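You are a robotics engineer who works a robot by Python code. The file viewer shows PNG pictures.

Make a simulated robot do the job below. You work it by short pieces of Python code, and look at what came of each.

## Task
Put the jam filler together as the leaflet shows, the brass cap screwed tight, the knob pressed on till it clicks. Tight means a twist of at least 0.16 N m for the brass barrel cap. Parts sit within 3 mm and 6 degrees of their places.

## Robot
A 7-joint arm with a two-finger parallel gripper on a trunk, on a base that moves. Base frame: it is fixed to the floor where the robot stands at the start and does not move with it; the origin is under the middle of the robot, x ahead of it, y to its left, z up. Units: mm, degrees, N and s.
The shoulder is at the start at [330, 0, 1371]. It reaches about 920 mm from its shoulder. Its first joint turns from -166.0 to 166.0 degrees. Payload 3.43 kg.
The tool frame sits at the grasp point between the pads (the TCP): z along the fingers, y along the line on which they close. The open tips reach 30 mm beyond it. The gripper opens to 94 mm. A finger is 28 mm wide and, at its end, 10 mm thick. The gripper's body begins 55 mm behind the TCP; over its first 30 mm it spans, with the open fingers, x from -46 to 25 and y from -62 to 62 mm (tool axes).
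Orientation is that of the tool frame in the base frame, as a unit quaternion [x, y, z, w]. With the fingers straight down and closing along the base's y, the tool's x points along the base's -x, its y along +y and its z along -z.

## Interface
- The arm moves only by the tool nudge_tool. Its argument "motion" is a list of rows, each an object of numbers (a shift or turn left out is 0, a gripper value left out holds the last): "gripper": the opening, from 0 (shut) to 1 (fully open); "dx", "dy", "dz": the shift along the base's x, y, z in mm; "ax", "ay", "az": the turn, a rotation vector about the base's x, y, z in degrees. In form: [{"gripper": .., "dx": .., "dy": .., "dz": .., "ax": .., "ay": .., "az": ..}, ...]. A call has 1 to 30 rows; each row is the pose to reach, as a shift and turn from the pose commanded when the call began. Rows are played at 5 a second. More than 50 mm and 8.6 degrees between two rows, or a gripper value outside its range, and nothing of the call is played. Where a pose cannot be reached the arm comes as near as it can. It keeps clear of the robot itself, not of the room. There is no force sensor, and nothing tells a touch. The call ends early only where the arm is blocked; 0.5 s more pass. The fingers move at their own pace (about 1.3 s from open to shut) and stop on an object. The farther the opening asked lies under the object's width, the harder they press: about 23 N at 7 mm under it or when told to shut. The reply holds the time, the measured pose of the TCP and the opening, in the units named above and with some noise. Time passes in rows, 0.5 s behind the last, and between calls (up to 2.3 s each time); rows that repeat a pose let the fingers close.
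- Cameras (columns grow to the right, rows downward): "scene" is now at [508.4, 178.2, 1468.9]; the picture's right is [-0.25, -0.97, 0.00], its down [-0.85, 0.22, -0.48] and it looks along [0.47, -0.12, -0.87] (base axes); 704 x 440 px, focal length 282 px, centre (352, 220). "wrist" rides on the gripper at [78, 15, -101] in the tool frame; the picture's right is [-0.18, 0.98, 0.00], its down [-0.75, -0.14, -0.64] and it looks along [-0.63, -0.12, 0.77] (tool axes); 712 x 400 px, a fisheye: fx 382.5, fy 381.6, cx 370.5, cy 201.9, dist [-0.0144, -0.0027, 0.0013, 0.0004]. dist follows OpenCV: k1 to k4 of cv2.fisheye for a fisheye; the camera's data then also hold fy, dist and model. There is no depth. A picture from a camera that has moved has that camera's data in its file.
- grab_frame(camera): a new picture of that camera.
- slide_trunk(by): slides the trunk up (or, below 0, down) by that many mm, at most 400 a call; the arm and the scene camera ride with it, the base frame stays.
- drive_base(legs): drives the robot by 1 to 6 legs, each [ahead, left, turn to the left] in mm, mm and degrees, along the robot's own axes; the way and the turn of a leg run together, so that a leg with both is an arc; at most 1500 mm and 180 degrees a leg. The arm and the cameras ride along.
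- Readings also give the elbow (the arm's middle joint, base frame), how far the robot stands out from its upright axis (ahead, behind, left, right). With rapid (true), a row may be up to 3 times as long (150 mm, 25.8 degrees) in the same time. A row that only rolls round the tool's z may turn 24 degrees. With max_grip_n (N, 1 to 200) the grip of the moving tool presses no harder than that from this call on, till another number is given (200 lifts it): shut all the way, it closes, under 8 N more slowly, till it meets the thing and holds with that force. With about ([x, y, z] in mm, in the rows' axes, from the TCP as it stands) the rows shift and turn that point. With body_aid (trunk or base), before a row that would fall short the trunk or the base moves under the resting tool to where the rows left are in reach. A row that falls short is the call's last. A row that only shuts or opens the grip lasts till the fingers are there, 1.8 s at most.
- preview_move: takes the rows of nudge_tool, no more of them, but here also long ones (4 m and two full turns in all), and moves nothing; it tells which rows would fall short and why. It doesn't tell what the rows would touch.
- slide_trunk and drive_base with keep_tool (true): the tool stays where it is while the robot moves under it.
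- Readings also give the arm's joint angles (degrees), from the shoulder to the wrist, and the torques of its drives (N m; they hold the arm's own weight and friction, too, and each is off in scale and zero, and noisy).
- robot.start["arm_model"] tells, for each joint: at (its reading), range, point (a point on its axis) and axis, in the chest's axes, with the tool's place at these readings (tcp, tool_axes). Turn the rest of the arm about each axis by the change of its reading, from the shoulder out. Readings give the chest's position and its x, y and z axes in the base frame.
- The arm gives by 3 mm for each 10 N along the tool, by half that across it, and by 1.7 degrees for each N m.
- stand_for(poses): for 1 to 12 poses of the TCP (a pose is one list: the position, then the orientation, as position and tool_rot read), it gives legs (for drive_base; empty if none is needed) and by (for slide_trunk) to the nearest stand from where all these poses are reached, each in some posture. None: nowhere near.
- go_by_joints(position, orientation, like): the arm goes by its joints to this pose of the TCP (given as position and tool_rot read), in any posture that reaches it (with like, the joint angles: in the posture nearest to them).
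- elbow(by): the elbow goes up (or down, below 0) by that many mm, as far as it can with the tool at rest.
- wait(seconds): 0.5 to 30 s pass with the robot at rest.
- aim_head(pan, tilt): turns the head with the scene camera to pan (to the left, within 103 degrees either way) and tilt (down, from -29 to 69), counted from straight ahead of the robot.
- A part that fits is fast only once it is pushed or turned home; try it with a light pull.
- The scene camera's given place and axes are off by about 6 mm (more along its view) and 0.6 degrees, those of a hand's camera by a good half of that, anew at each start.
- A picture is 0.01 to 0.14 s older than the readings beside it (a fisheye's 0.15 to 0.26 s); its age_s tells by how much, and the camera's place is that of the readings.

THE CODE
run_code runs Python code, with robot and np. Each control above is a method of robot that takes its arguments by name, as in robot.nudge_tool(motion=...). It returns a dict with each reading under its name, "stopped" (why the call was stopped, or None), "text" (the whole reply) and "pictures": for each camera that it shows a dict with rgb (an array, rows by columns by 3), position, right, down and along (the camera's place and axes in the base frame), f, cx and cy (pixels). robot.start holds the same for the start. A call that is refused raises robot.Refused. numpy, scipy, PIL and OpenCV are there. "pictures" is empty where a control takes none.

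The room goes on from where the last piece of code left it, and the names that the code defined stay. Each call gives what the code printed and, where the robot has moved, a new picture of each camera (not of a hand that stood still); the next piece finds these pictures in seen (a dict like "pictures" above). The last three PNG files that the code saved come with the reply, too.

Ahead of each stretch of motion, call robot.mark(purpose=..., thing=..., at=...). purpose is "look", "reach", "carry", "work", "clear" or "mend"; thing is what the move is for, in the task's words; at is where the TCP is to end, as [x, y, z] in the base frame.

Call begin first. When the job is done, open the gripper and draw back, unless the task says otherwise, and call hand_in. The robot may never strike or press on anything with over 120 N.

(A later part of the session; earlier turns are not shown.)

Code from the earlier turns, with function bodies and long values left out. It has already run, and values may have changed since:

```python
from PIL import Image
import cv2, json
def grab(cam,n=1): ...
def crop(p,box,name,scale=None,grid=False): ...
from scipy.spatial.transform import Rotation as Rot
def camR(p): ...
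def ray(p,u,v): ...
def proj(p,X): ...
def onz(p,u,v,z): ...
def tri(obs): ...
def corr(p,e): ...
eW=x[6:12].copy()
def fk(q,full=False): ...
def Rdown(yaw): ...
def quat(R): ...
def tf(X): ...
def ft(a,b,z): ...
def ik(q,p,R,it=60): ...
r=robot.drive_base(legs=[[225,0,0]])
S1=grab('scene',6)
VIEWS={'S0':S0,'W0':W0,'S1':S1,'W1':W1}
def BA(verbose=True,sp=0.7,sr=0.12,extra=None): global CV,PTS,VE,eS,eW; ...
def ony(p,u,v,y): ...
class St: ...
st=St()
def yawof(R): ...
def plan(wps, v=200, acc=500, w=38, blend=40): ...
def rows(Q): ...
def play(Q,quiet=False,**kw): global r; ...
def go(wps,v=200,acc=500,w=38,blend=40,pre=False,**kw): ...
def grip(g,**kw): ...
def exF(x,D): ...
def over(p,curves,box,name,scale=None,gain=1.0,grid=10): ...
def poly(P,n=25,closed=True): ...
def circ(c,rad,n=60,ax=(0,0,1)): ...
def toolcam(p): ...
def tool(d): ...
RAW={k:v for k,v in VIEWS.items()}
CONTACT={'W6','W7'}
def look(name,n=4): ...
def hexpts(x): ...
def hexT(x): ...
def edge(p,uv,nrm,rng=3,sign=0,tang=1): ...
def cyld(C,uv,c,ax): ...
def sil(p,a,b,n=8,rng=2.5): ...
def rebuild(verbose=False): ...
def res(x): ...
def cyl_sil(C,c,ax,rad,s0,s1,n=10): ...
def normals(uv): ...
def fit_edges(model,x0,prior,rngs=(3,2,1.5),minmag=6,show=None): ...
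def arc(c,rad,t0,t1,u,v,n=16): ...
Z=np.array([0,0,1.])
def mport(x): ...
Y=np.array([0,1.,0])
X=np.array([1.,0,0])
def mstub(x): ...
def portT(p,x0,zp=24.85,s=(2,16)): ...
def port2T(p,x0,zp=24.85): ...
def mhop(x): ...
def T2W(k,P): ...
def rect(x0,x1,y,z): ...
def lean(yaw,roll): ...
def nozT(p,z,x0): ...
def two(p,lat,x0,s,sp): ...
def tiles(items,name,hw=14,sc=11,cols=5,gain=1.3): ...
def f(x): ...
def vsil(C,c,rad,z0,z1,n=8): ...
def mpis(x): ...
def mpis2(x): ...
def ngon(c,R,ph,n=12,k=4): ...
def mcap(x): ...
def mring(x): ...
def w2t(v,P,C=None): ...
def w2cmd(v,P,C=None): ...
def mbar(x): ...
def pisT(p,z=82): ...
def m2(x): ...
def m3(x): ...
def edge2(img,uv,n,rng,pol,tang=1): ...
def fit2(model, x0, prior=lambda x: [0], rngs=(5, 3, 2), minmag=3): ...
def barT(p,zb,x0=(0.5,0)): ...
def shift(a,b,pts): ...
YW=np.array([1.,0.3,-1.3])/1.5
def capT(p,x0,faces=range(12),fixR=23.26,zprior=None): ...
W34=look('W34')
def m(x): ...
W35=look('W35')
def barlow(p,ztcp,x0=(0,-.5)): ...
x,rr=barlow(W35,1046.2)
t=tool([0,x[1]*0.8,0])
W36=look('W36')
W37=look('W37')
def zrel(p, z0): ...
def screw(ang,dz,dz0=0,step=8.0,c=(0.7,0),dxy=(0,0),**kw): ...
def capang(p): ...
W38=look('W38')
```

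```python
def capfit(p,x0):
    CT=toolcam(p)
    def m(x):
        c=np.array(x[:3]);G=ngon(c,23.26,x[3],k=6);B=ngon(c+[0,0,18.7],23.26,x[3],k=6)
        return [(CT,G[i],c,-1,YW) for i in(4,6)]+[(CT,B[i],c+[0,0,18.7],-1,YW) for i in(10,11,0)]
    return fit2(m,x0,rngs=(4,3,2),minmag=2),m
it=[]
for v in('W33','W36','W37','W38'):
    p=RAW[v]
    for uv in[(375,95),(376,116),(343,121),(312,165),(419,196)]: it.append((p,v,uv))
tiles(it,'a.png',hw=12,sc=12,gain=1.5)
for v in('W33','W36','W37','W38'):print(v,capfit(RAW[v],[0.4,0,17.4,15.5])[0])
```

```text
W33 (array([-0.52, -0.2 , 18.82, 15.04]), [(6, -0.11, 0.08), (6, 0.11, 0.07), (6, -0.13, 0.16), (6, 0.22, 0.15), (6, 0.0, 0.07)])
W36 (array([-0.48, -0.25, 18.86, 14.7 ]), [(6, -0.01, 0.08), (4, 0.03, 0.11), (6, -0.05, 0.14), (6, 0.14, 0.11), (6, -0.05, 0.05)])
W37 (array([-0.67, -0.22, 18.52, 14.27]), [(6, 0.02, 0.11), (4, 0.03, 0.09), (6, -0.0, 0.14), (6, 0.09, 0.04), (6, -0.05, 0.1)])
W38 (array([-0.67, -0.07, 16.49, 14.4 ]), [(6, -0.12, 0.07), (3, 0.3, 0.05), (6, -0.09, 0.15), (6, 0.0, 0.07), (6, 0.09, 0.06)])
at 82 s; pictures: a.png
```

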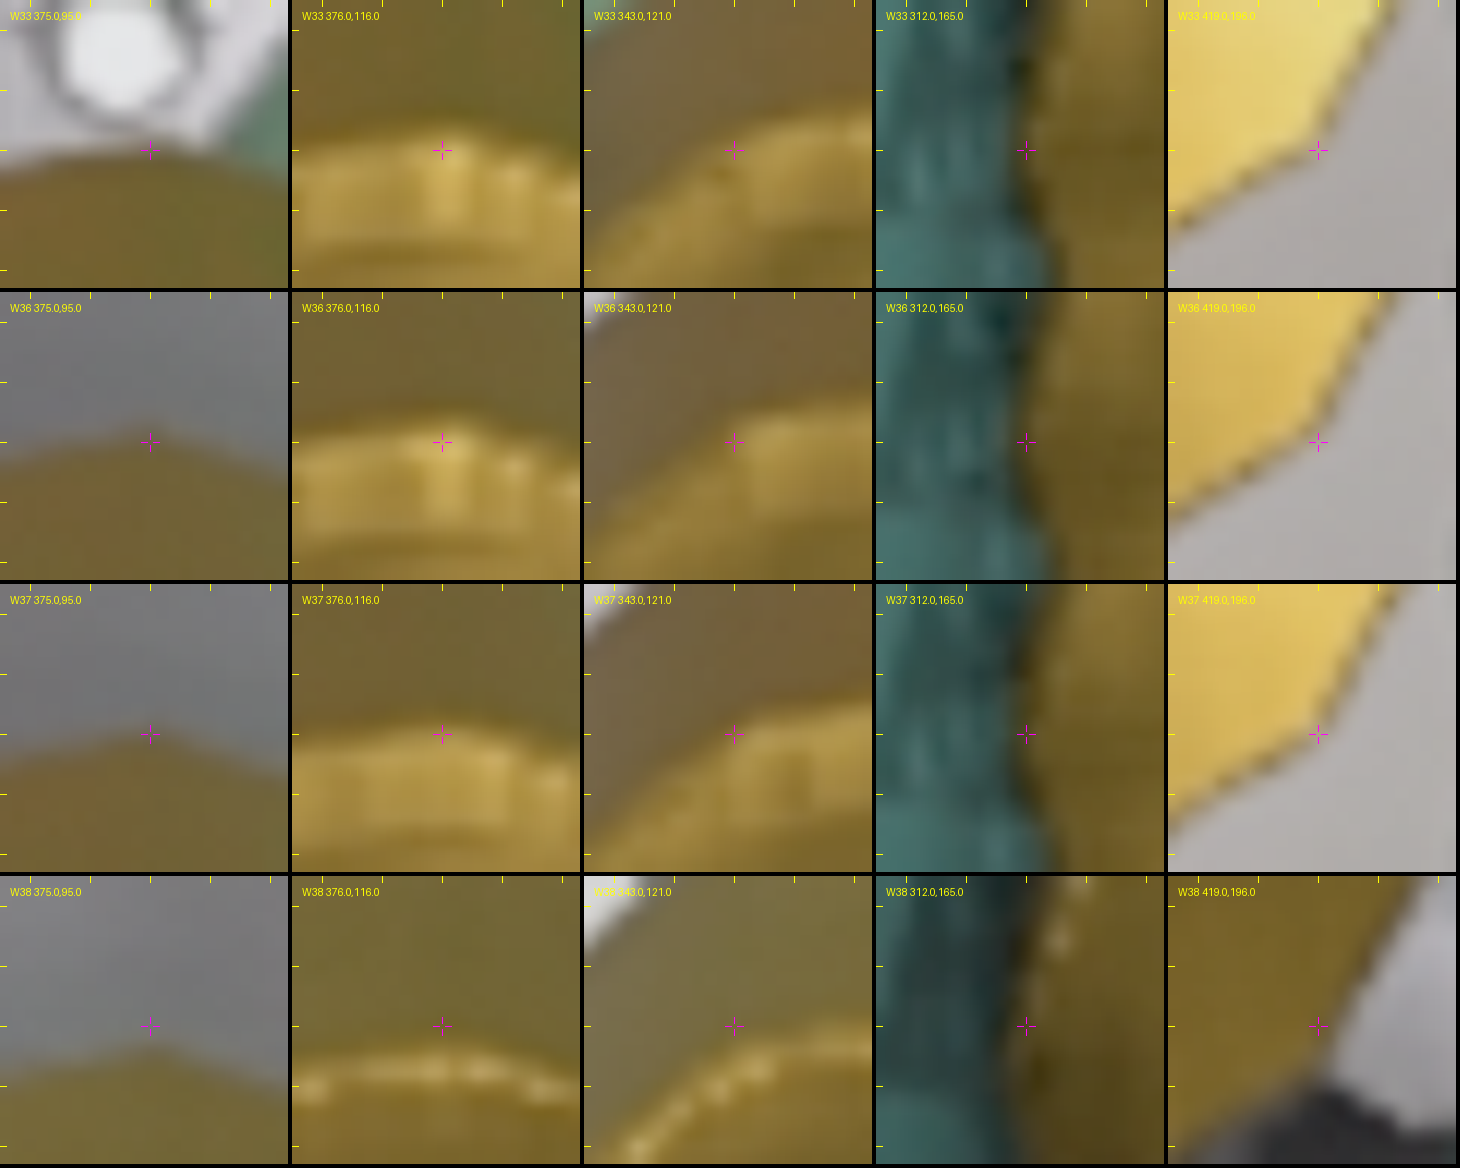

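```python
def barz(p,xc,z0):
    CT=toolcam(p)
    def m(x):
        cb=np.array([xc,x[0],x[1]]);c=cb-[0,0,66.3]
        return [(CT,arc(cb,17.95,-75,75,X,Y,24),cb,1)]+[(CT,P,c+[0,0,30],1) for P in cyl_sil(CT,c,Z,17.95,40,60,6)]
    return fit2(m,[0,z0],rngs=(4,3,2))[0]
def state(v,cz=16.5,ph=14.5,tz=-22):
    p=RAW[v];c=capfit(p,[-.6,0,cz,ph])[0][0];t=zrel(p,tz)[0];b=barz(p,c[0]+.8,116+tz)
    print(v,'cap',c,'tip',t[2].round(2),'base',b,'| tip above cap',(c[2]-t[2]).round(2),'cap above base',(b[1]-c[2]).round(2))
state('W37',18.5,tz=-20);state('W38')
screw(-100,-0.6)
W39=look('W39');CONTACT.add('W39')
state('W39',tz=-23);print(yawof(st.R))
crop((255*(W39['rgb']/255.)**.8).astype(np.uint8),(300,30,450,270),'a.png',grid=10,scale=5)
```

```text
W37 cap [-0.67 -0.21 18.53 14.28] tip -20.09 base [-0.35 95.1 ] | tip above cap 38.61 cap above base 76.57
W38 cap [-0.68 -0.06 16.49 14.4 ] tip -21.53 base [ 0.13 92.34] | tip above cap 38.02 cap above base 75.85
rows 14 t 85.0 stopped None cmd [ 856.47  143.13 1016.2 ] tab [ 793.36  353.01 1016.2 ] meas-cmd [-0.47  1.27  2.  ] rot err [-0.16 -0.03 -0.05] gap 45.3 
  q [-85.2, 82.5, 109.6, 120.0, -73.5, -77.0, 32.2] tau [-0.17, 14.47, -4.91, 2.18, -0.28, 0.12, 0.19] chest [558.1, 0.3, 1368.3]
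W39 cam in cmd tool [  80.12   15.46 -103.3 ] [ 0.05 -0.24 -0.  ]
W39 cap [-0.73 -0.17 16.36 13.77] tip -23.15 base [-0.07 92.28] | tip above cap 39.52 cap above base 75.92
-70.0
at 85 s; pictures: scene, wrist, a.png
```

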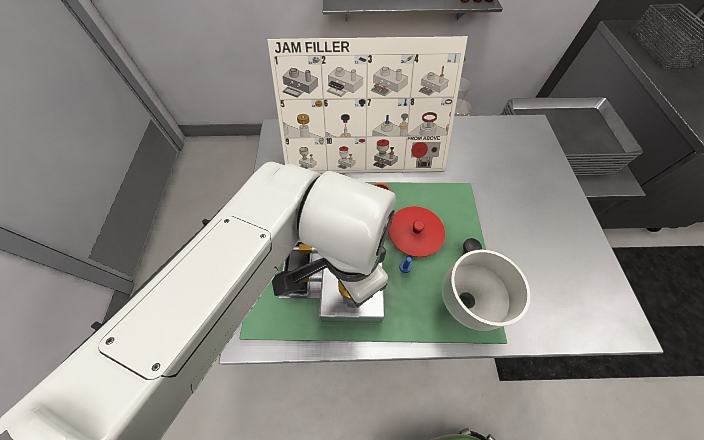

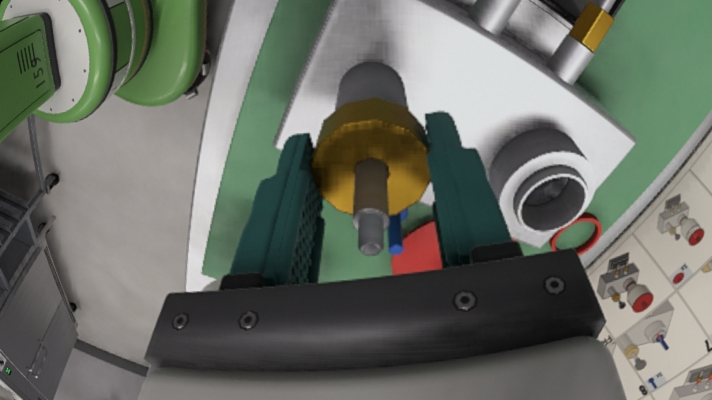

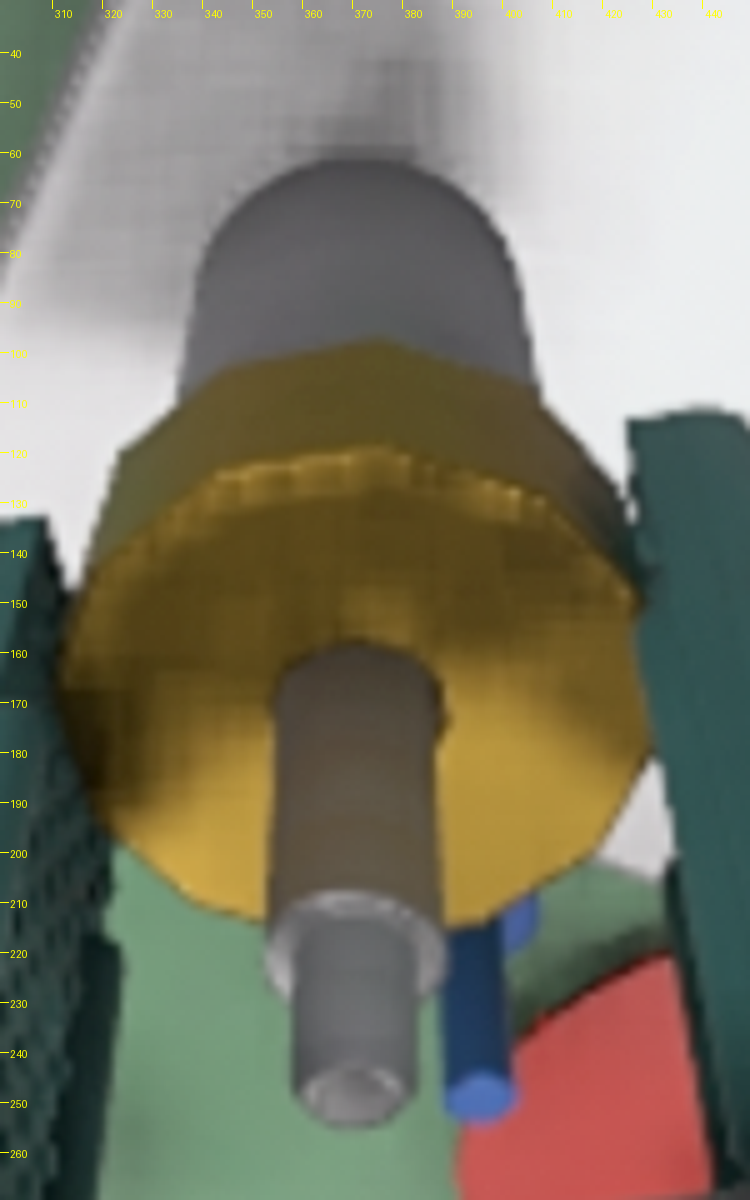

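```python
screw(-120,-0.9)
W40=look('W40');CONTACT.add('W40')
state('W40',tz=-24);print(yawof(st.R))
crop((255*(W40['rgb']/255.)**.8).astype(np.uint8),(300,30,450,270),'a.png',grid=10,scale=5)
# rectify the leaflet from earlier close pictures
A=PTS['leafL'];B=PTS['leafR'];D=PTS['leafTR']-PTS['leafR']
def rectleaf(C,u0,u1,v0,v1,n=900):
    U,V=np.meshgrid(np.linspace(u0,u1,n),np.linspace(v1,v0,int(n*(v1-v0)*np.linalg.norm(D)/((u1-u0)*np.linalg.norm(B-A)))))
    uv=proj(C,A+U[...,None]*(B-A)+V[...,None]*D).astype(np.float32)
    return cv2.remap(C['rgb'],uv[...,0],uv[...,1],cv2.INTER_CUBIC)
Image.fromarray(rectleaf(corr(VIEWS['W26'],eW),.5,.78,0,.45,900)).save('b.png')
```

```text
rows 16 t 88.6 stopped None cmd [ 855.54  143.91 1015.3 ] tab [ 792.26  353.53 1015.3 ] meas-cmd [-1.04 -0.81  2.3 ] rot err [-0.02 -0.23 -0.1 ] gap 45.3 
  q [-84.6, 83.8, 111.3, 120.0, -73.3, -74.8, 151.4] tau [-0.44, 13.8, -4.6, 3.12, -1.03, 0.05, 0.17] chest [556.4, 0.6, 1373.0]
W40 cam in cmd tool [  77.56   12.22 -103.7 ] [0.04 0.16 0.2 ]
W40 cap [-0.84 -0.19 16.43 14.15] tip -24.05 base [ 0.05 90.61] | tip above cap 40.48 cap above base 74.18
170.0
at 89 s; pictures: scene, wrist, a.png, b.png
```

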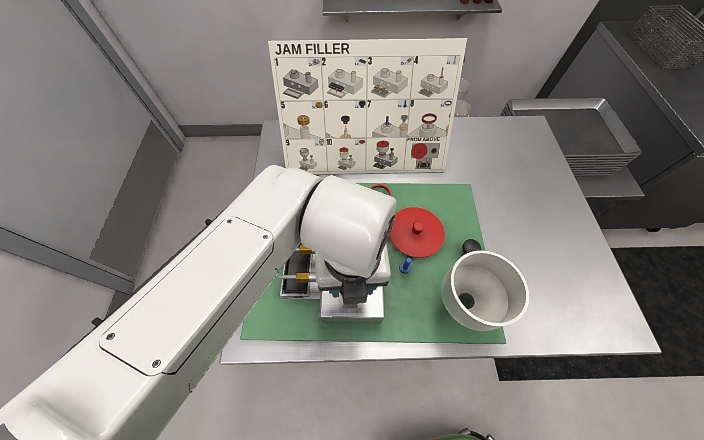

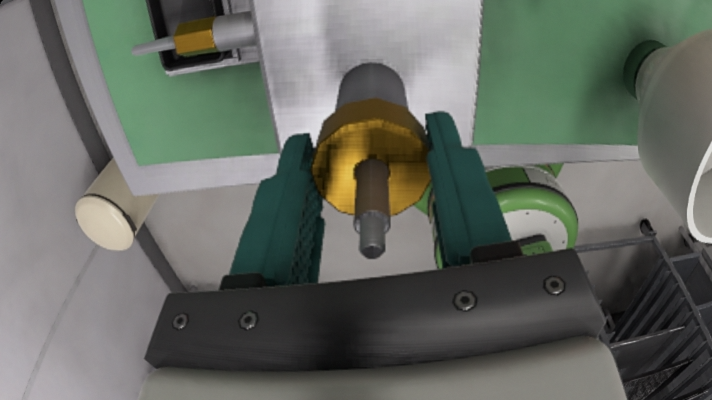

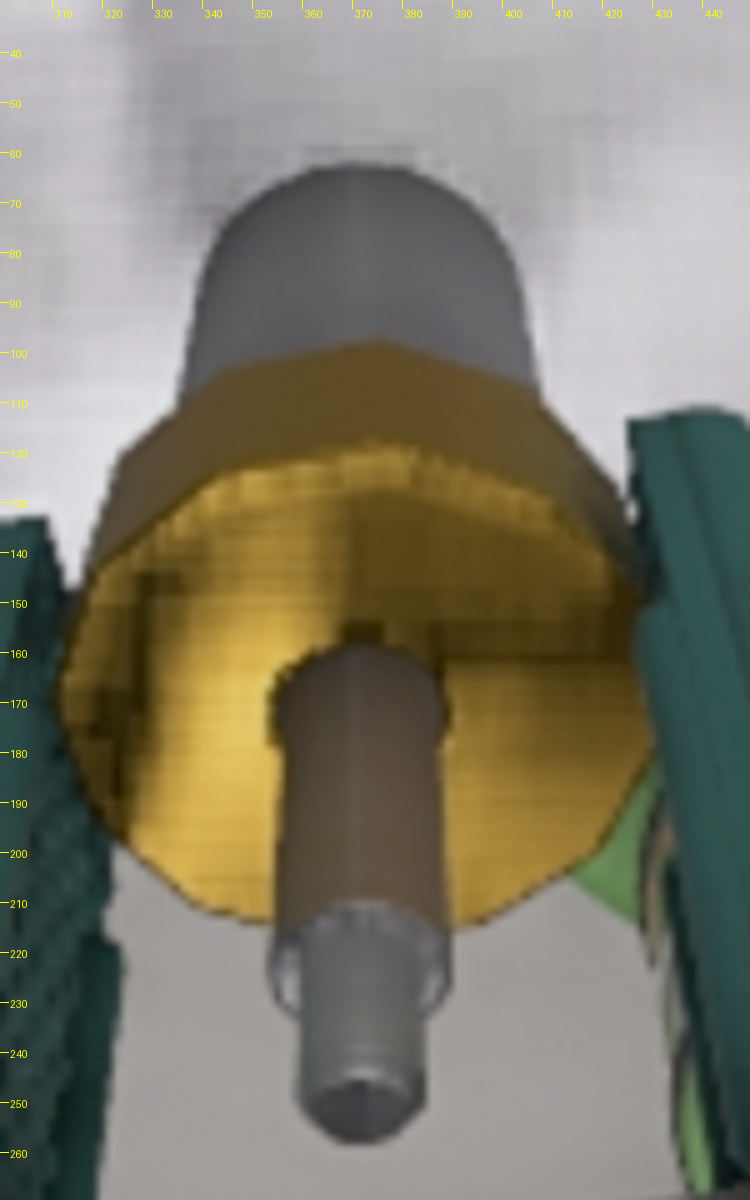

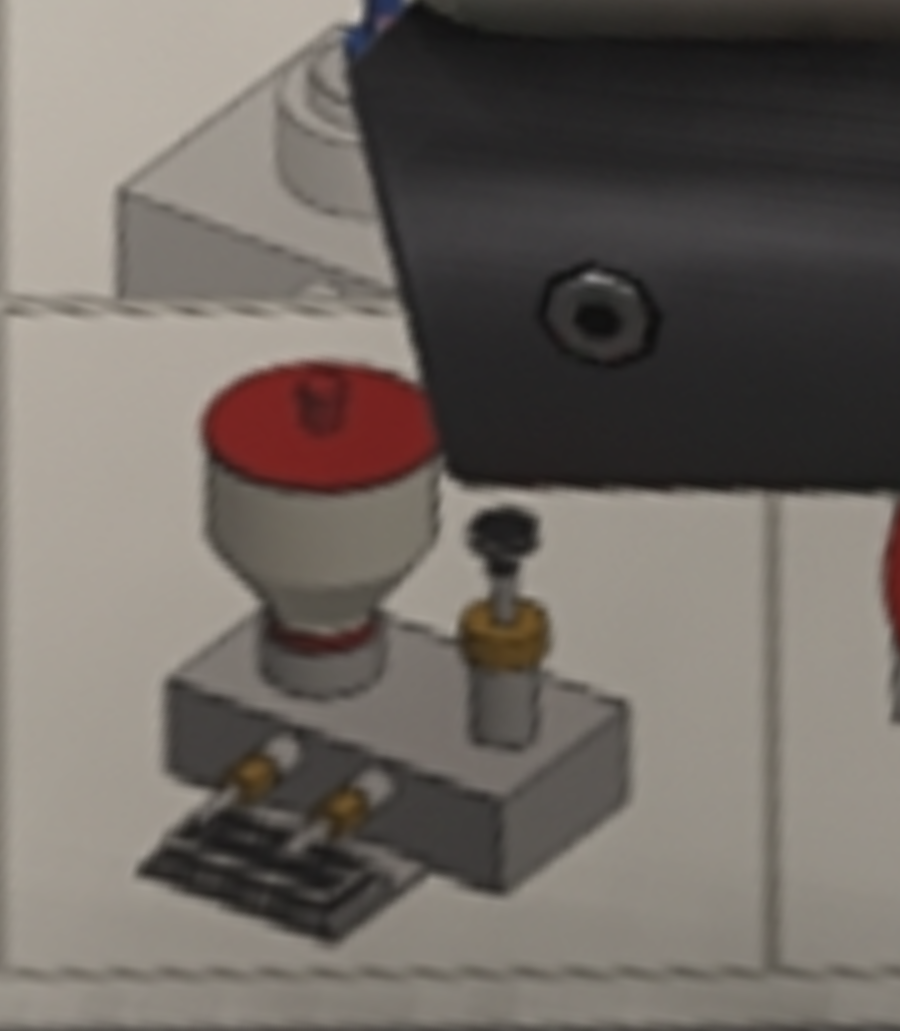

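```python
def rewind(ang,dz,c=(0.7,0)):
    n=16;s=np.r_[.3,.7,np.ones(n-4),.7,.3];s=np.cumsum(s)/s.sum();g=56/94
    cw=st.R@np.array([c[0],c[1],0.]);d=cw-Rot.from_euler('z',ang,degrees=True).as_matrix()@cw
    Q=[[0,0,0,0,0,0,g]]+[[0,0,0,0,0,ang*f,g] for f in s]+[[d[0],d[1],dz,0,0,ang,g],[d[0],d[1],dz,0,0,ang,0]]
    return play(Q)
rewind(300.8,1.2)
W41=look('W41');CONTACT.add('W41')
state('W41',tz=-24);print(yawof(st.R))
crop((255*(W41['rgb']/255.)**.8).astype(np.uint8),(300,30,450,270),'a.png',grid=10,scale=5)
```

```text
rows 19 t 94.1 stopped None cmd [ 855.99  144.44 1016.5 ] tab [ 792.56  354.16 1016.5 ] meas-cmd [0.21 0.26 0.2 ] rot err [-0.19  0.13 -0.28] gap 45.3 
  q [-93.0, 58.6, 95.3, 120.7, -60.2, -101.6, -136.7] tau [-0.76, 12.14, -5.97, 3.53, -0.69, 0.06, 0.22] chest [557.7, 0.5, 1370.8]
W41 cam in cmd tool [  77.02   12.77 -100.9 ] [-0.2  -0.04  0.25]
W41 cap [-1.15 -0.22 15.12 14.88] tip -25.61 base [-0.32 89.83] | tip above cap 40.73 cap above base 74.71
110.80000000000001
at 94 s; pictures: scene, wrist, a.png
```

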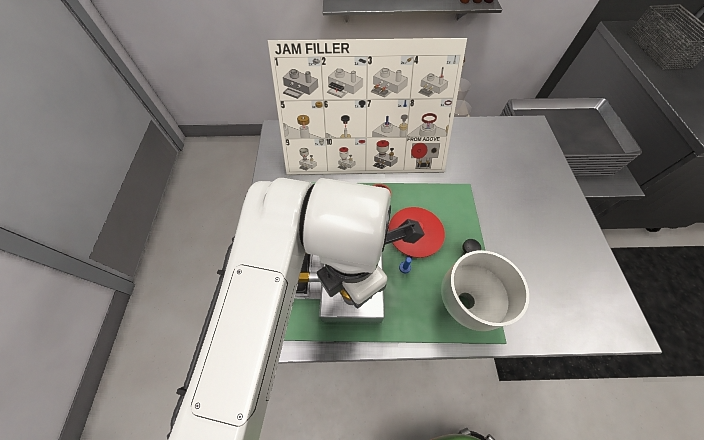

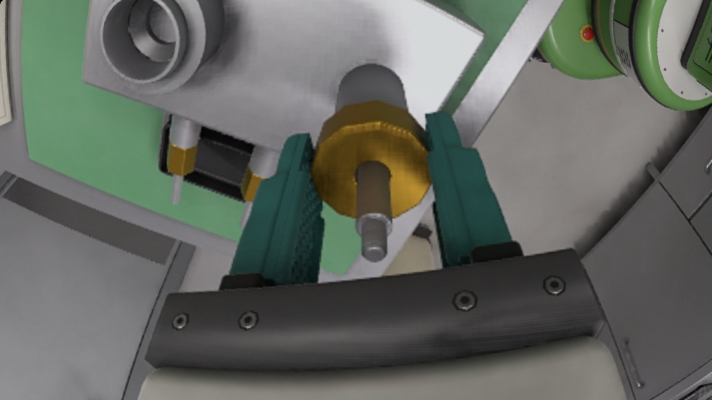

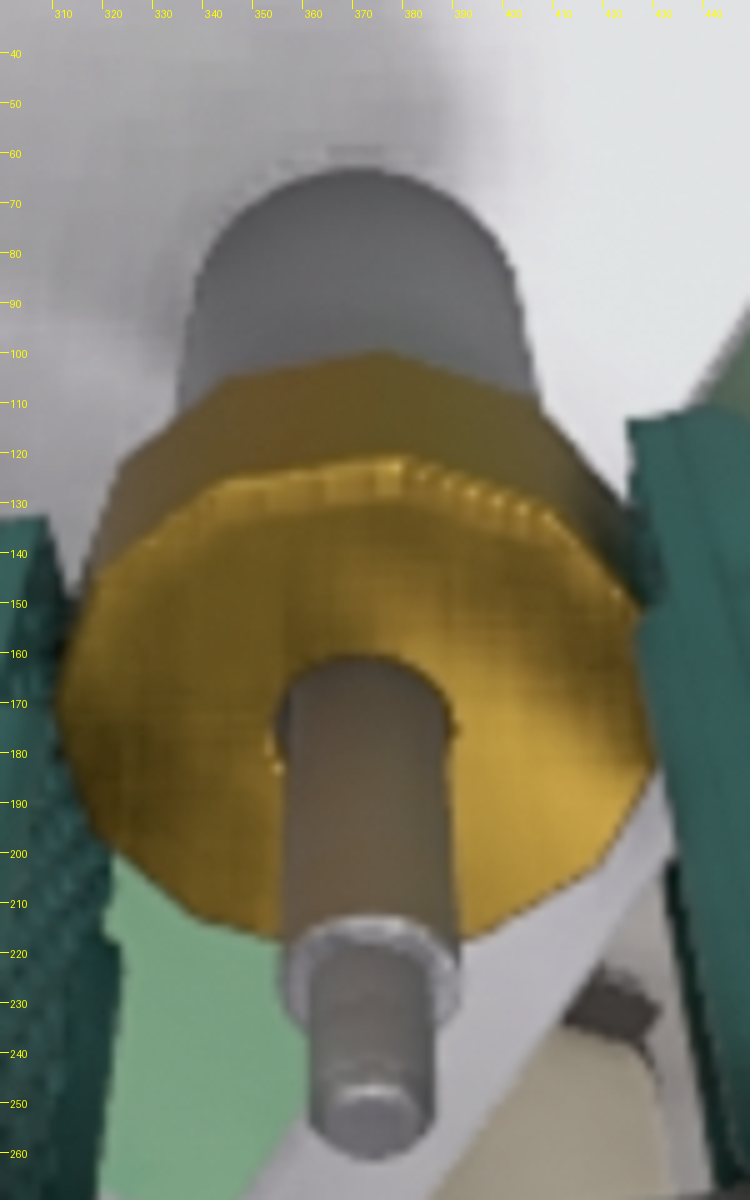

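```python
k=42;tz=-25.6;cz=15.1
for i in range(4):
    screw(-75,-0.65)
    v='W%d'%k;k+=1;look(v);CONTACT.add(v);tz-=.55
    state(v,cz=cz,tz=tz);ph=capfit(RAW[v],[-1,0,cz,14.5])[0][0][3]
    lag=np.degrees(Rot.from_matrix(Rot.from_quat(r['tool_rot']).as_matrix()@st.R.T).as_rotvec())[2]
    if r['joint torques'][6]>.33 or abs(ph-14.5)>1.5 or lag>.3 or r['finger_gap']>45.9 or r['stopped']: break
print(yawof(st.R))
crop((255*(RAW[v]['rgb']/255.)**.8).astype(np.uint8),(300,30,450,290),'a.png',grid=10,scale=5)
```

```text
rows 11 t 96.6 stopped None cmd [ 856.8   144.19 1015.85] tab [ 793.41  354.13 1015.85] meas-cmd [-0.1   0.41  0.45] rot err [-0.    0.   -0.16] gap 45.5 
  q [-89.2, 71.9, 103.3, 120.1, -67.7, -88.1, -68.9] tau [-1.37, 14.32, -5.16, 4.06, -0.81, -0.34, 0.15] chest [558.4, 1.2, 1370.4]
W42 cam in cmd tool [  76.38   15.64 -100.95] [-0.07  0.02  0.29]
W42 cap [-0.91 -0.13 14.91 14.23] tip -24.92 base [-0.   88.78] | tip above cap 39.83 cap above base 73.87
rows 11 t 99.1 stopped None cmd [ 856.78  143.34 1015.2 ] tab [ 793.6  353.3 1015.2] meas-cmd [ 0.12 -0.24  1.4 ] rot err [-0.04 -0.11 -0.17] gap 45.5 
  q [-85.2, 81.7, 110.1, 119.6, -72.5, -77.0, 1.6] tau [0.82, 13.69, -6.49, 3.48, -1.19, 0.38, 0.21] chest [556.9, 0.3, 1373.1]
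W43 cam in cmd tool [  77.66   16.62 -100.6 ] [ 0.02 -0.11  0.31]
W43 cap [-0.92 -0.16 14.86 14.42] tip -25.78 base [-0.07 89.2 ] | tip above cap 40.63 cap above base 74.34
rows 11 t 101.6 stopped None cmd [ 855.95  143.15 1014.55] tab [ 792.84  352.9  1014.55] meas-cmd [-0.75  0.15 -0.05] rot err [ 0.22 -0.13 -0.14] gap 45.5 
  q [-85.0, 82.4, 110.1, 120.0, -72.8, -76.8, 76.1] tau [1.53, 14.05, -5.43, 3.18, -1.19, 0.34, 0.18] chest [557.5, -0.8, 1368.7]
W44 cam in cmd tool [  79.68   14.46 -102.35] [-0.08  0.22  0.24]
W44 cap [-0.77 -0.11 14.6  14.21] tip -29.28 base [-0.01 87.28] | tip above cap 43.88 cap above base 72.68
rows 11 t 104.2 stopped None cmd [ 855.54  143.9  1013.9 ] tab [ 792.26  353.52 1013.9 ] meas-cmd [0.06 1.2  0.5 ] rot err [-0.   -0.   -0.44] gap 45.5 
  q [-84.7, 83.0, 111.1, 119.7, -73.0, -75.4, 151.2] tau [0.62, 15.18, -5.32, 2.14, -0.6, 0.18, 0.15] chest [558.3, 1.5, 1371.3]
W45 cam in cmd tool [  77.27   14.53 -102.8 ] [-0.05  0.12  0.49]
W45 cap [-1.08 -0.16 15.25 13.62] tip -27.2 base [-0.01 87.92] | tip above cap 42.44 cap above base 72.67
170.8
at 104 s; pictures: scene, wrist, a.png
```

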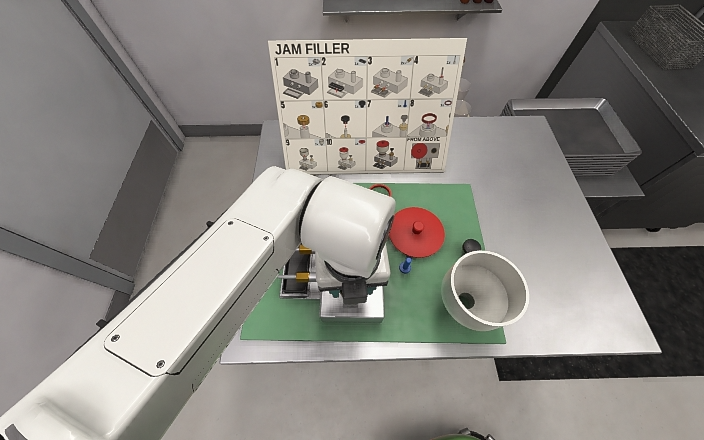

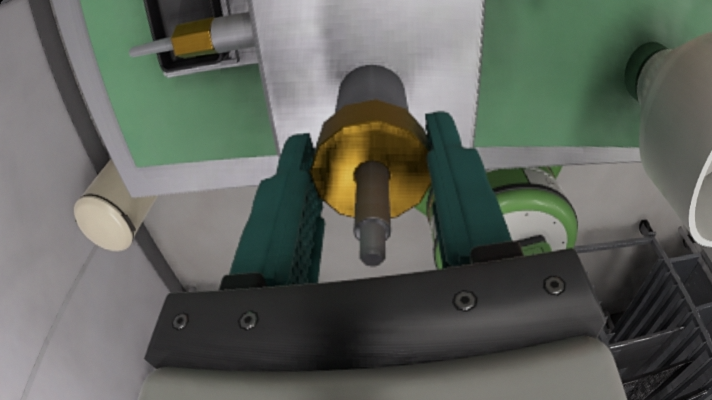

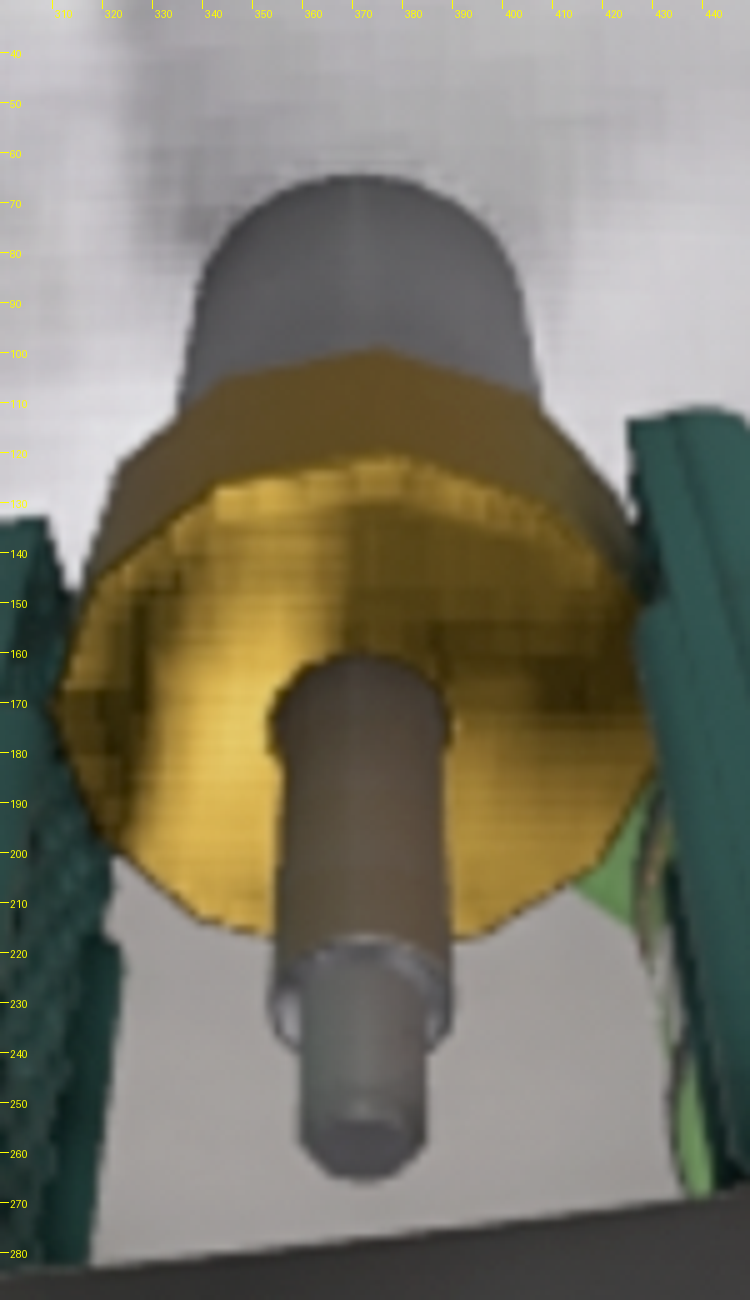

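```python
rewind(301,0.4)
v='W%d'%k;k+=1;look(v);CONTACT.add(v);tz=-27.2;state(v,cz=15,tz=tz)
for i in range(3):
    screw(-100,-0.7)
    v='W%d'%k;k+=1;look(v);CONTACT.add(v);tz-=.67
    state(v,cz=cz,tz=tz);ph=capfit(RAW[v],[-1,0,cz,14.5])[0][0][3]
    lag=np.degrees(Rot.from_matrix(Rot.from_quat(r['tool_rot']).as_matrix()@st.R.T).as_rotvec())[2]
    if r['joint torques'][6]>.33 or abs(ph-14.3)>1.5 or lag>.3 or r['finger_gap']>45.9 or r['stopped']: break
print(yawof(st.R))
crop((255*(RAW[v]['rgb']/255.)**.8).astype(np.uint8),(300,30,450,290),'a.png',grid=10,scale=5)
```

```text
rows 19 t 109.5 stopped None cmd [ 855.97  144.43 1014.3 ] tab [ 792.55  354.15 1014.3 ] meas-cmd [-0.07  1.07 -0.2 ] rot err [ 0.03 -0.16 -0.29] gap 45.7 
  q [-93.1, 60.1, 96.9, 120.7, -60.7, -99.3, -138.4] tau [-1.02, 11.65, -5.21, 4.13, -0.87, -0.46, -0.02] chest [557.9, 1.1, 1372.9]
W46 cam in cmd tool [  75.6    13.84 -101.1 ] [0.15 0.08 0.36]
W46 cap [-0.94 -0.17 14.59 15.41] tip -27.4 base [ 0.12 87.16] | tip above cap 41.99 cap above base 72.58
rows 14 t 112.6 stopped None cmd [ 856.92  143.93 1013.6 ] tab [ 793.59  353.9  1013.6 ] meas-cmd [-0.42  1.27  0.8 ] rot err [ 0.02 -0.23 -0.09] gap 45.4 
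  q [-87.2, 77.0, 107.0, 119.7, -70.0, -82.2, -47.5] tau [1.05, 13.64, -5.61, 3.35, -1.44, 0.31, 0.2] chest [558.9, 0.6, 1371.5]
W47 cam in cmd tool [  77.95   15.74 -100.2 ] [-0.01 -0.14  0.23]
W47 cap [-0.7  -0.26 14.55 14.49] tip -27.3 base [-0.01 87.52] | tip above cap 41.85 cap above base 72.97
rows 14 t 115.7 stopped None cmd [ 856.26  143.08 1012.9 ] tab [ 793.16  352.92 1012.9 ] meas-cmd [0.34 0.22 1.3 ] rot err [-0.16 -0.   -0.1 ] gap 45.4 
  q [-84.3, 83.7, 111.3, 119.7, -73.6, -74.9, 49.7] tau [0.26, 14.48, -4.82, 2.12, -0.88, 0.19, 0.2] chest [557.5, 1.1, 1367.3]
W48 cam in cmd tool [  79.59   14.85 -100.6 ] [ 0.07 -0.19  0.31]
W48 cap [-0.65 -0.19 14.39 13.87] tip -28.61 base [-0.11 86.57] | tip above cap 43.0 cap above base 72.19
rows 14 t 118.9 stopped None cmd [ 855.54  143.88 1012.2 ] tab [ 792.26  353.51 1012.2 ] meas-cmd [0.36 0.92 0.6 ] rot err [-0.02 -0.23 -0.63] gap 45.4 
  q [-84.7, 83.4, 111.4, 119.8, -73.0, -74.9, 150.2] tau [-0.63, 13.14, -4.65, 3.2, -1.15, -0.15, 0.17] chest [558.0, 1.4, 1369.9]
W49 cam in cmd tool [  77.12   13.83 -102.9 ] [0.   0.11 0.69]
W49 cap [-0.85 -0.2  14.81 14.28] tip -29.17 base [-0.01 85.73] | tip above cap 43.98 cap above base 70.92
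171.8
at 119 s; pictures: scene, wrist, a.png
```

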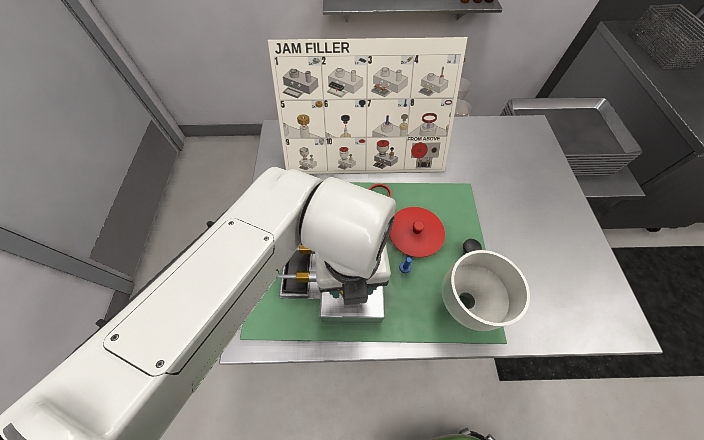

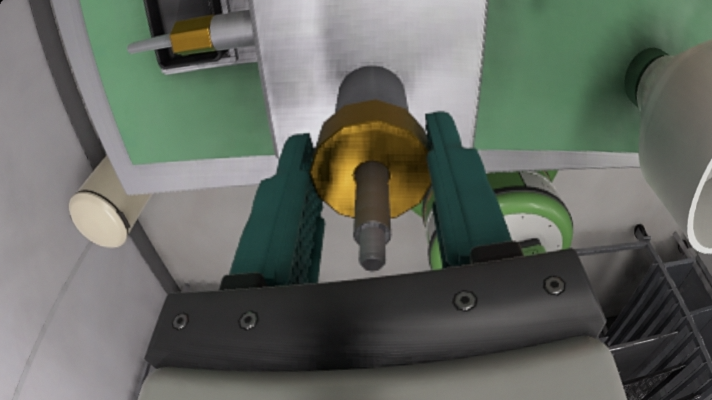

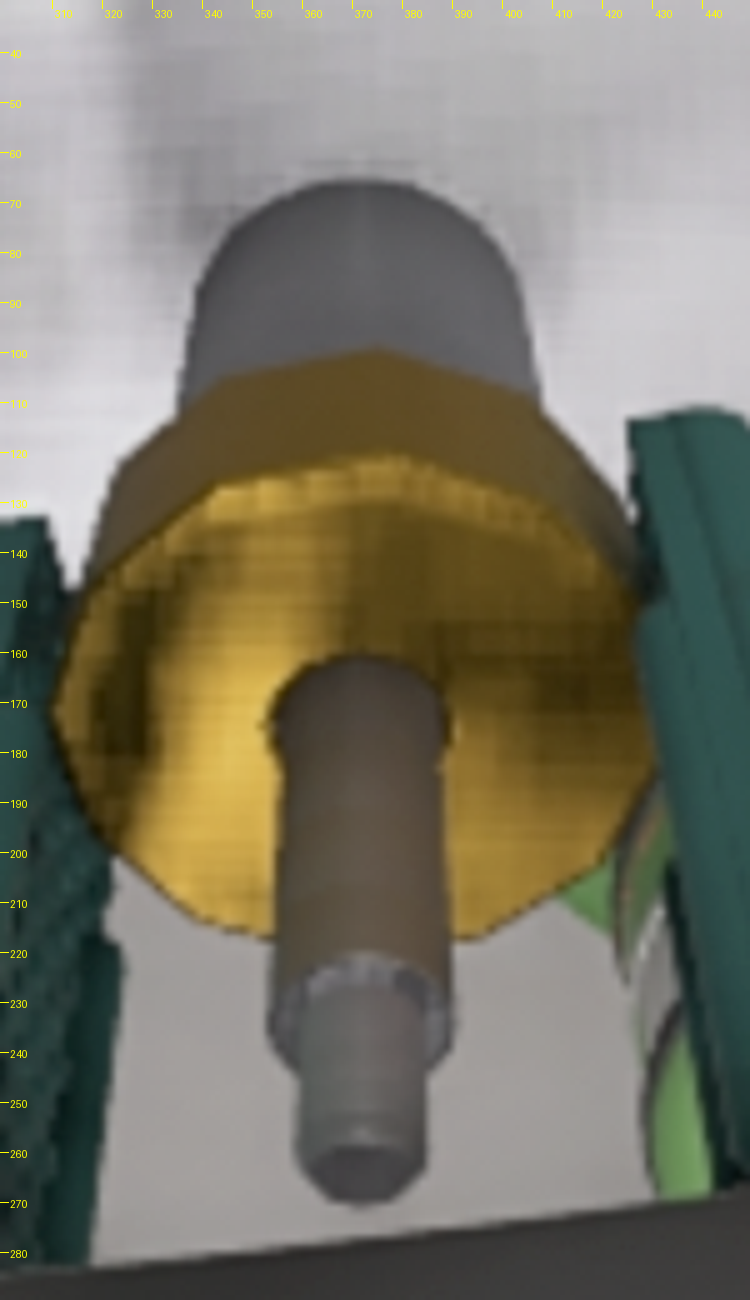

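```python
rewind(300.5,0.3)
v='W%d'%k;k+=1;look(v);CONTACT.add(v);tz=-29.2;state(v,cz=14.7,tz=tz)
for i in range(5):
    screw(-60,-0.4)
    v='W%d'%k;k+=1;look(v);CONTACT.add(v);tz-=.38
    state(v,cz=14.7,tz=tz);ph=capfit(RAW[v],[-1,0,14.7,14.5])[0][0][3]
    lag=np.degrees(Rot.from_matrix(Rot.from_quat(r['tool_rot']).as_matrix()@st.R.T).as_rotvec())[2]
    if r['joint torques'][6]>.33 or abs(ph-14.3)>1.5 or lag>.3 or r['finger_gap']>45.9 or r['stopped']: break
print(yawof(st.R))
crop((255*(RAW[v]['rgb']/255.)**.8).astype(np.uint8),(300,30,450,290),'a.png',grid=10,scale=5)
```

```text
rows 19 t 124.4 stopped None cmd [ 855.97  144.43 1012.5 ] tab [ 792.54  354.15 1012.5 ] meas-cmd [0.33 0.57 0.2 ] rot err [ 0.32  0.06 -0.28] gap 45.4 
  q [-92.6, 60.2, 97.0, 120.4, -60.6, -99.5, -139.2] tau [0.71, 11.38, -4.91, 4.77, -1.1, 0.08, 0.07] chest [558.8, 0.4, 1371.4]
W50 cam in cmd tool [  77.68   13.34 -101.2 ] [-0.01 -0.34  0.35]
W50 cap [-0.89 -0.2  14.76 14.84] tip -29.07 base [-0.23 86.93] | tip above cap 43.83 cap above base 72.17
rows 9 t 126.6 stopped None cmd [ 856.66  144.34 1012.1 ] tab [ 793.24  354.23 1012.1 ] meas-cmd [0.14 0.56 0.2 ] rot err [ 0.1   0.05 -0.35] gap 45.4 
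  q [-89.6, 70.6, 103.2, 119.8, -66.7, -88.8, -84.7] tau [0.01, 14.14, -6.5, 2.72, -0.89, 0.15, 0.25] chest [557.5, 0.7, 1371.0]
W51 cam in cmd tool [  76.2    15.12 -101.6 ] [ 0.05 -0.06  0.38]
W51 cap [-0.64 -0.17 13.99 14.81] tip -28.84 base [ 0.05 84.62] | tip above cap 42.83 cap above base 70.63
rows 9 t 128.8 stopped None cmd [ 856.93  143.69 1011.7 ] tab [ 793.66  353.67 1011.7 ] meas-cmd [ 0.37  0.51 -0.1 ] rot err [-0.02 -0.23 -0.1 ] gap 45.4 
  q [-86.1, 79.6, 109.0, 119.6, -71.2, -78.9, -29.1] tau [0.39, 14.49, -5.95, 3.72, -1.12, 0.18, 0.27] chest [557.5, 0.9, 1370.8]
W52 cam in cmd tool [  78.47   16.65 -101.8 ] [ 0.06 -0.22  0.25]
W52 cap [-0.99 -0.2  14.67 14.35] tip -29.5 base [-0.03 86.03] | tip above cap 44.17 cap above base 71.36
rows 9 t 131.4 stopped None cmd [ 856.5   143.14 1011.3 ] tab [ 793.38  353.03 1011.3 ] meas-cmd [-0.6   0.76 -0.2 ] rot err [-0.06 -0.1  -0.38] gap 46.6 
  q [-84.7, 82.9, 111.2, 119.6, -72.9, -75.2, 29.7] tau [-0.79, 14.65, -5.5, 3.7, -0.98, -0.4, 0.29] chest [558.0, 0.6, 1369.7]
W53 cam in cmd tool [  80.52   15.73 -100.6 ] [-0.14 -0.27  0.32]
W53 cap [-0.85 -0.27 14.1   5.9 ] tip -30.2 base [-0.19 85.21] | tip above cap 44.3 cap above base 71.11
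-67.69999999999999
at 131 s; pictures: scene, wrist, a.png
```

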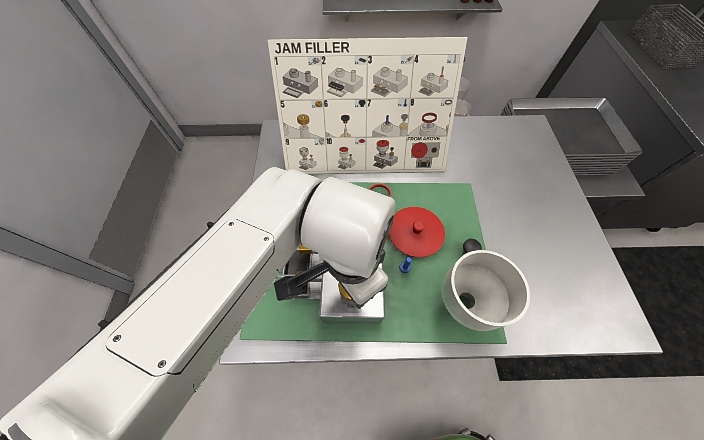

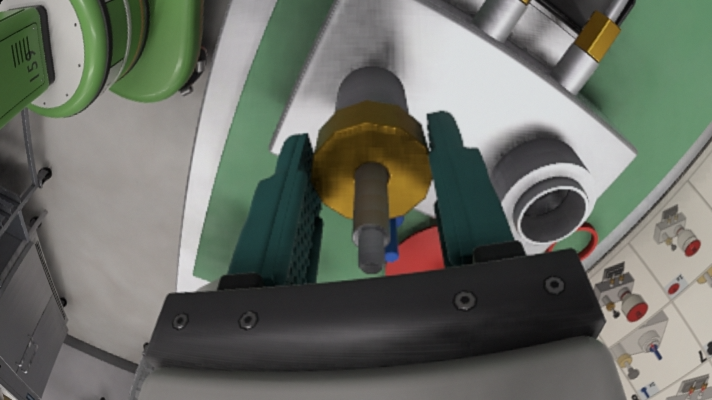

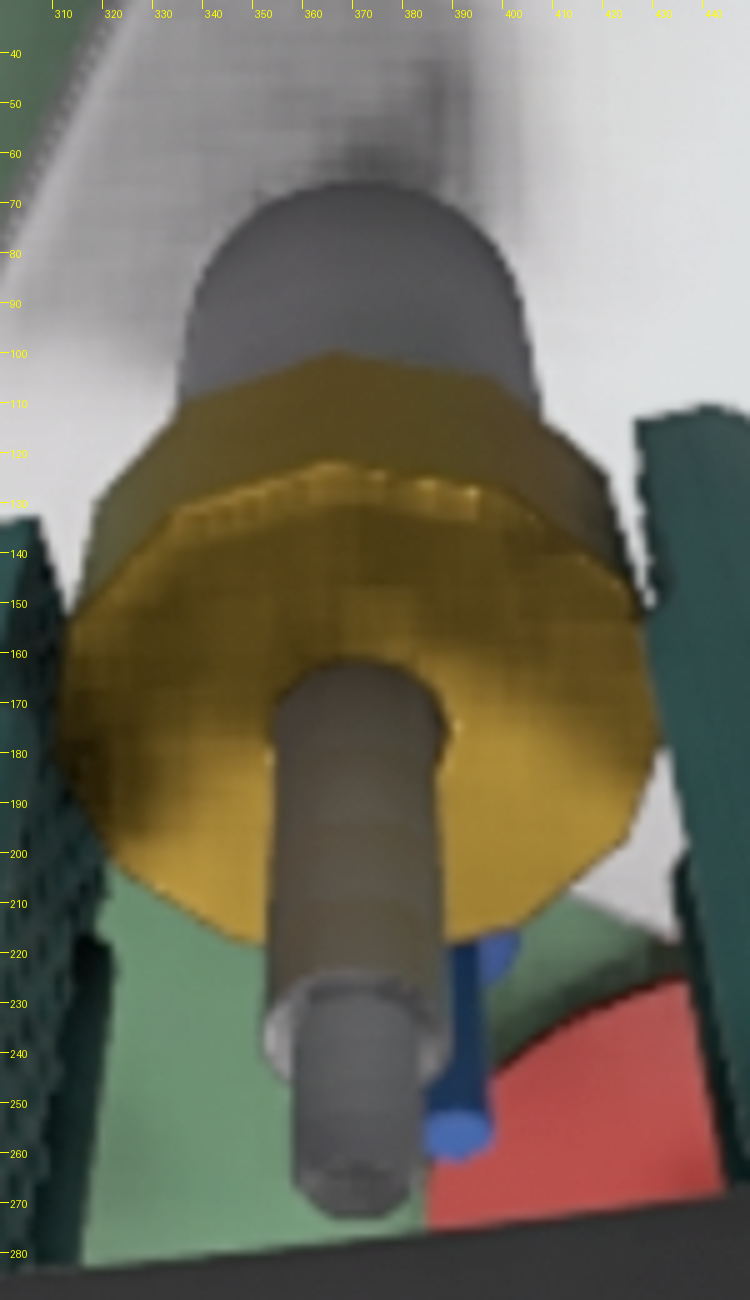

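```python
def capworld(v,ph0):
    p=RAW[v];c=capfit(p,[-.9,0,14.3,ph0])[0][0];y=yawof(Rot.from_quat(r['tool_rot']).as_matrix());return c[3],y-c[3]
print('before',capworld('W53',5.9))
play([[0,0,0,0,0,0,0],[0,0,0,0,0,-2,0],[0,0,0,0,0,-4,0],[0,0,0,0,0,-6,0]],max_grip_n=18)
W54=look('W54');CONTACT.add('W54')
for ph in(0,3,6):print(capworld('W54',ph))
crop((255*(W54['rgb']/255.)**.8).astype(np.uint8),(300,30,450,290),'a.png',grid=10,scale=5)
```

```text
before (np.float64(5.880124767033751), np.float64(-73.95922699416022))
rows 4 t 132.5 stopped None cmd [ 856.5   143.14 1011.3 ] tab [ 793.38  353.03 1011.3 ] meas-cmd [ 0.4  -0.14 -0.7 ] rot err [-0.39 -0.14  0.21] gap 46.7 
  q [-84.3, 83.3, 111.5, 119.4, -73.3, -74.7, 34.9] tau [0.12, 14.36, -6.75, 3.16, -0.47, 0.1, 0.43] chest [557.8, 0.6, 1369.8]
W54 cam in cmd tool [  78.81   15.02 -100.7 ] [ 0.05 -0.19 -0.1 ]
(np.float64(3.028498876726796), np.float64(-76.51617157560625))
(np.float64(2.926689751060058), np.float64(-76.4143624499395))
(np.float64(2.9059063457412004), np.float64(-76.39357904462065))
at 132 s; pictures: scene, wrist, a.png
```

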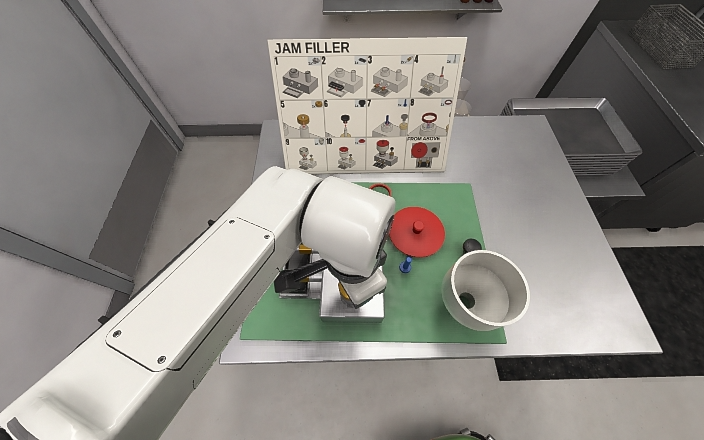

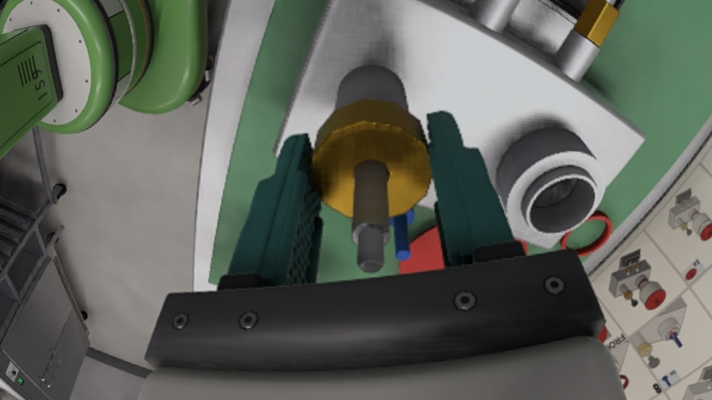

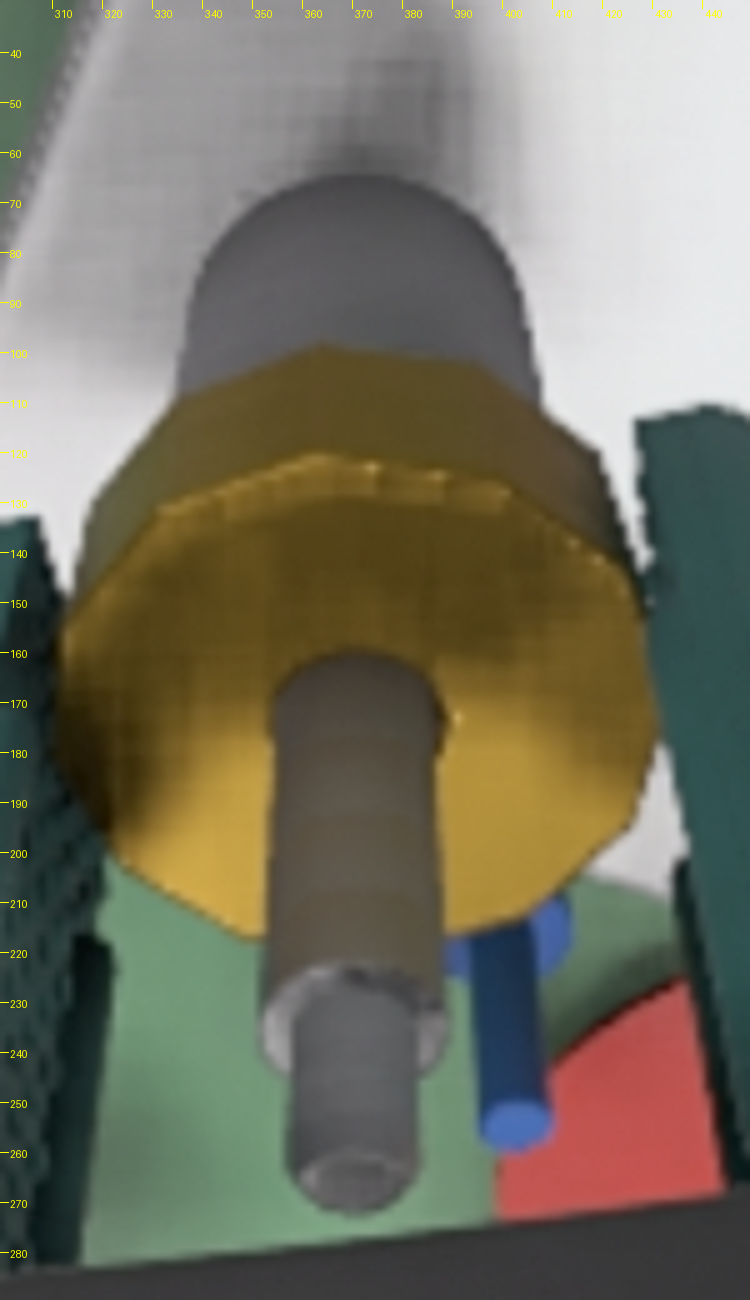

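```python
play([[0,0,0,0,0,0,0],[0,0,0,0,0,-2,0],[0,0,0,0,0,-4,0]],max_grip_n=200)
W55=look('W55');CONTACT.add('W55')
for ph in(0,3):print(capworld('W55',ph))
state('W55',cz=14.7,ph=1,tz=-30)
S55=grab('scene',4);print(shift(S1,S55,[(383,317),(320,316),(246,334),(408,260),(471,246)]))
```

```text
rows 3 t 133.3 stopped None cmd [ 856.5   143.14 1011.3 ] tab [ 793.38  353.03 1011.3 ] meas-cmd [ 0.3   0.06 -0.8 ] rot err [-0.23 -0.11  0.36] gap 47.0 
  q [-84.1, 83.7, 111.8, 119.4, -73.4, -74.3, 38.6] tau [0.6, 15.01, -6.71, 2.47, -0.51, 0.12, 0.35] chest [557.9, 0.6, 1369.7]
W55 cam in cmd tool [  79.58   14.59 -101.6 ] [ 0.   -0.14 -0.34]
(np.float64(-1.5519619403647469), np.float64(-75.78566292126892))
(np.float64(-1.6519828719941871), np.float64(-75.68564198963948))
W55 cap [ 0.04 -0.19 13.78 -1.75] tip -29.85 base [-0.09 84.83] | tip above cap 43.63 cap above base 71.05
[[  0.1   -0.53]
 [  0.76  -4.41]
 [  5.09 -20.21]
 [ -0.06  -0.57]
 [  0.14  -0.61]]
at 133 s; pictures: scene, wrist
```

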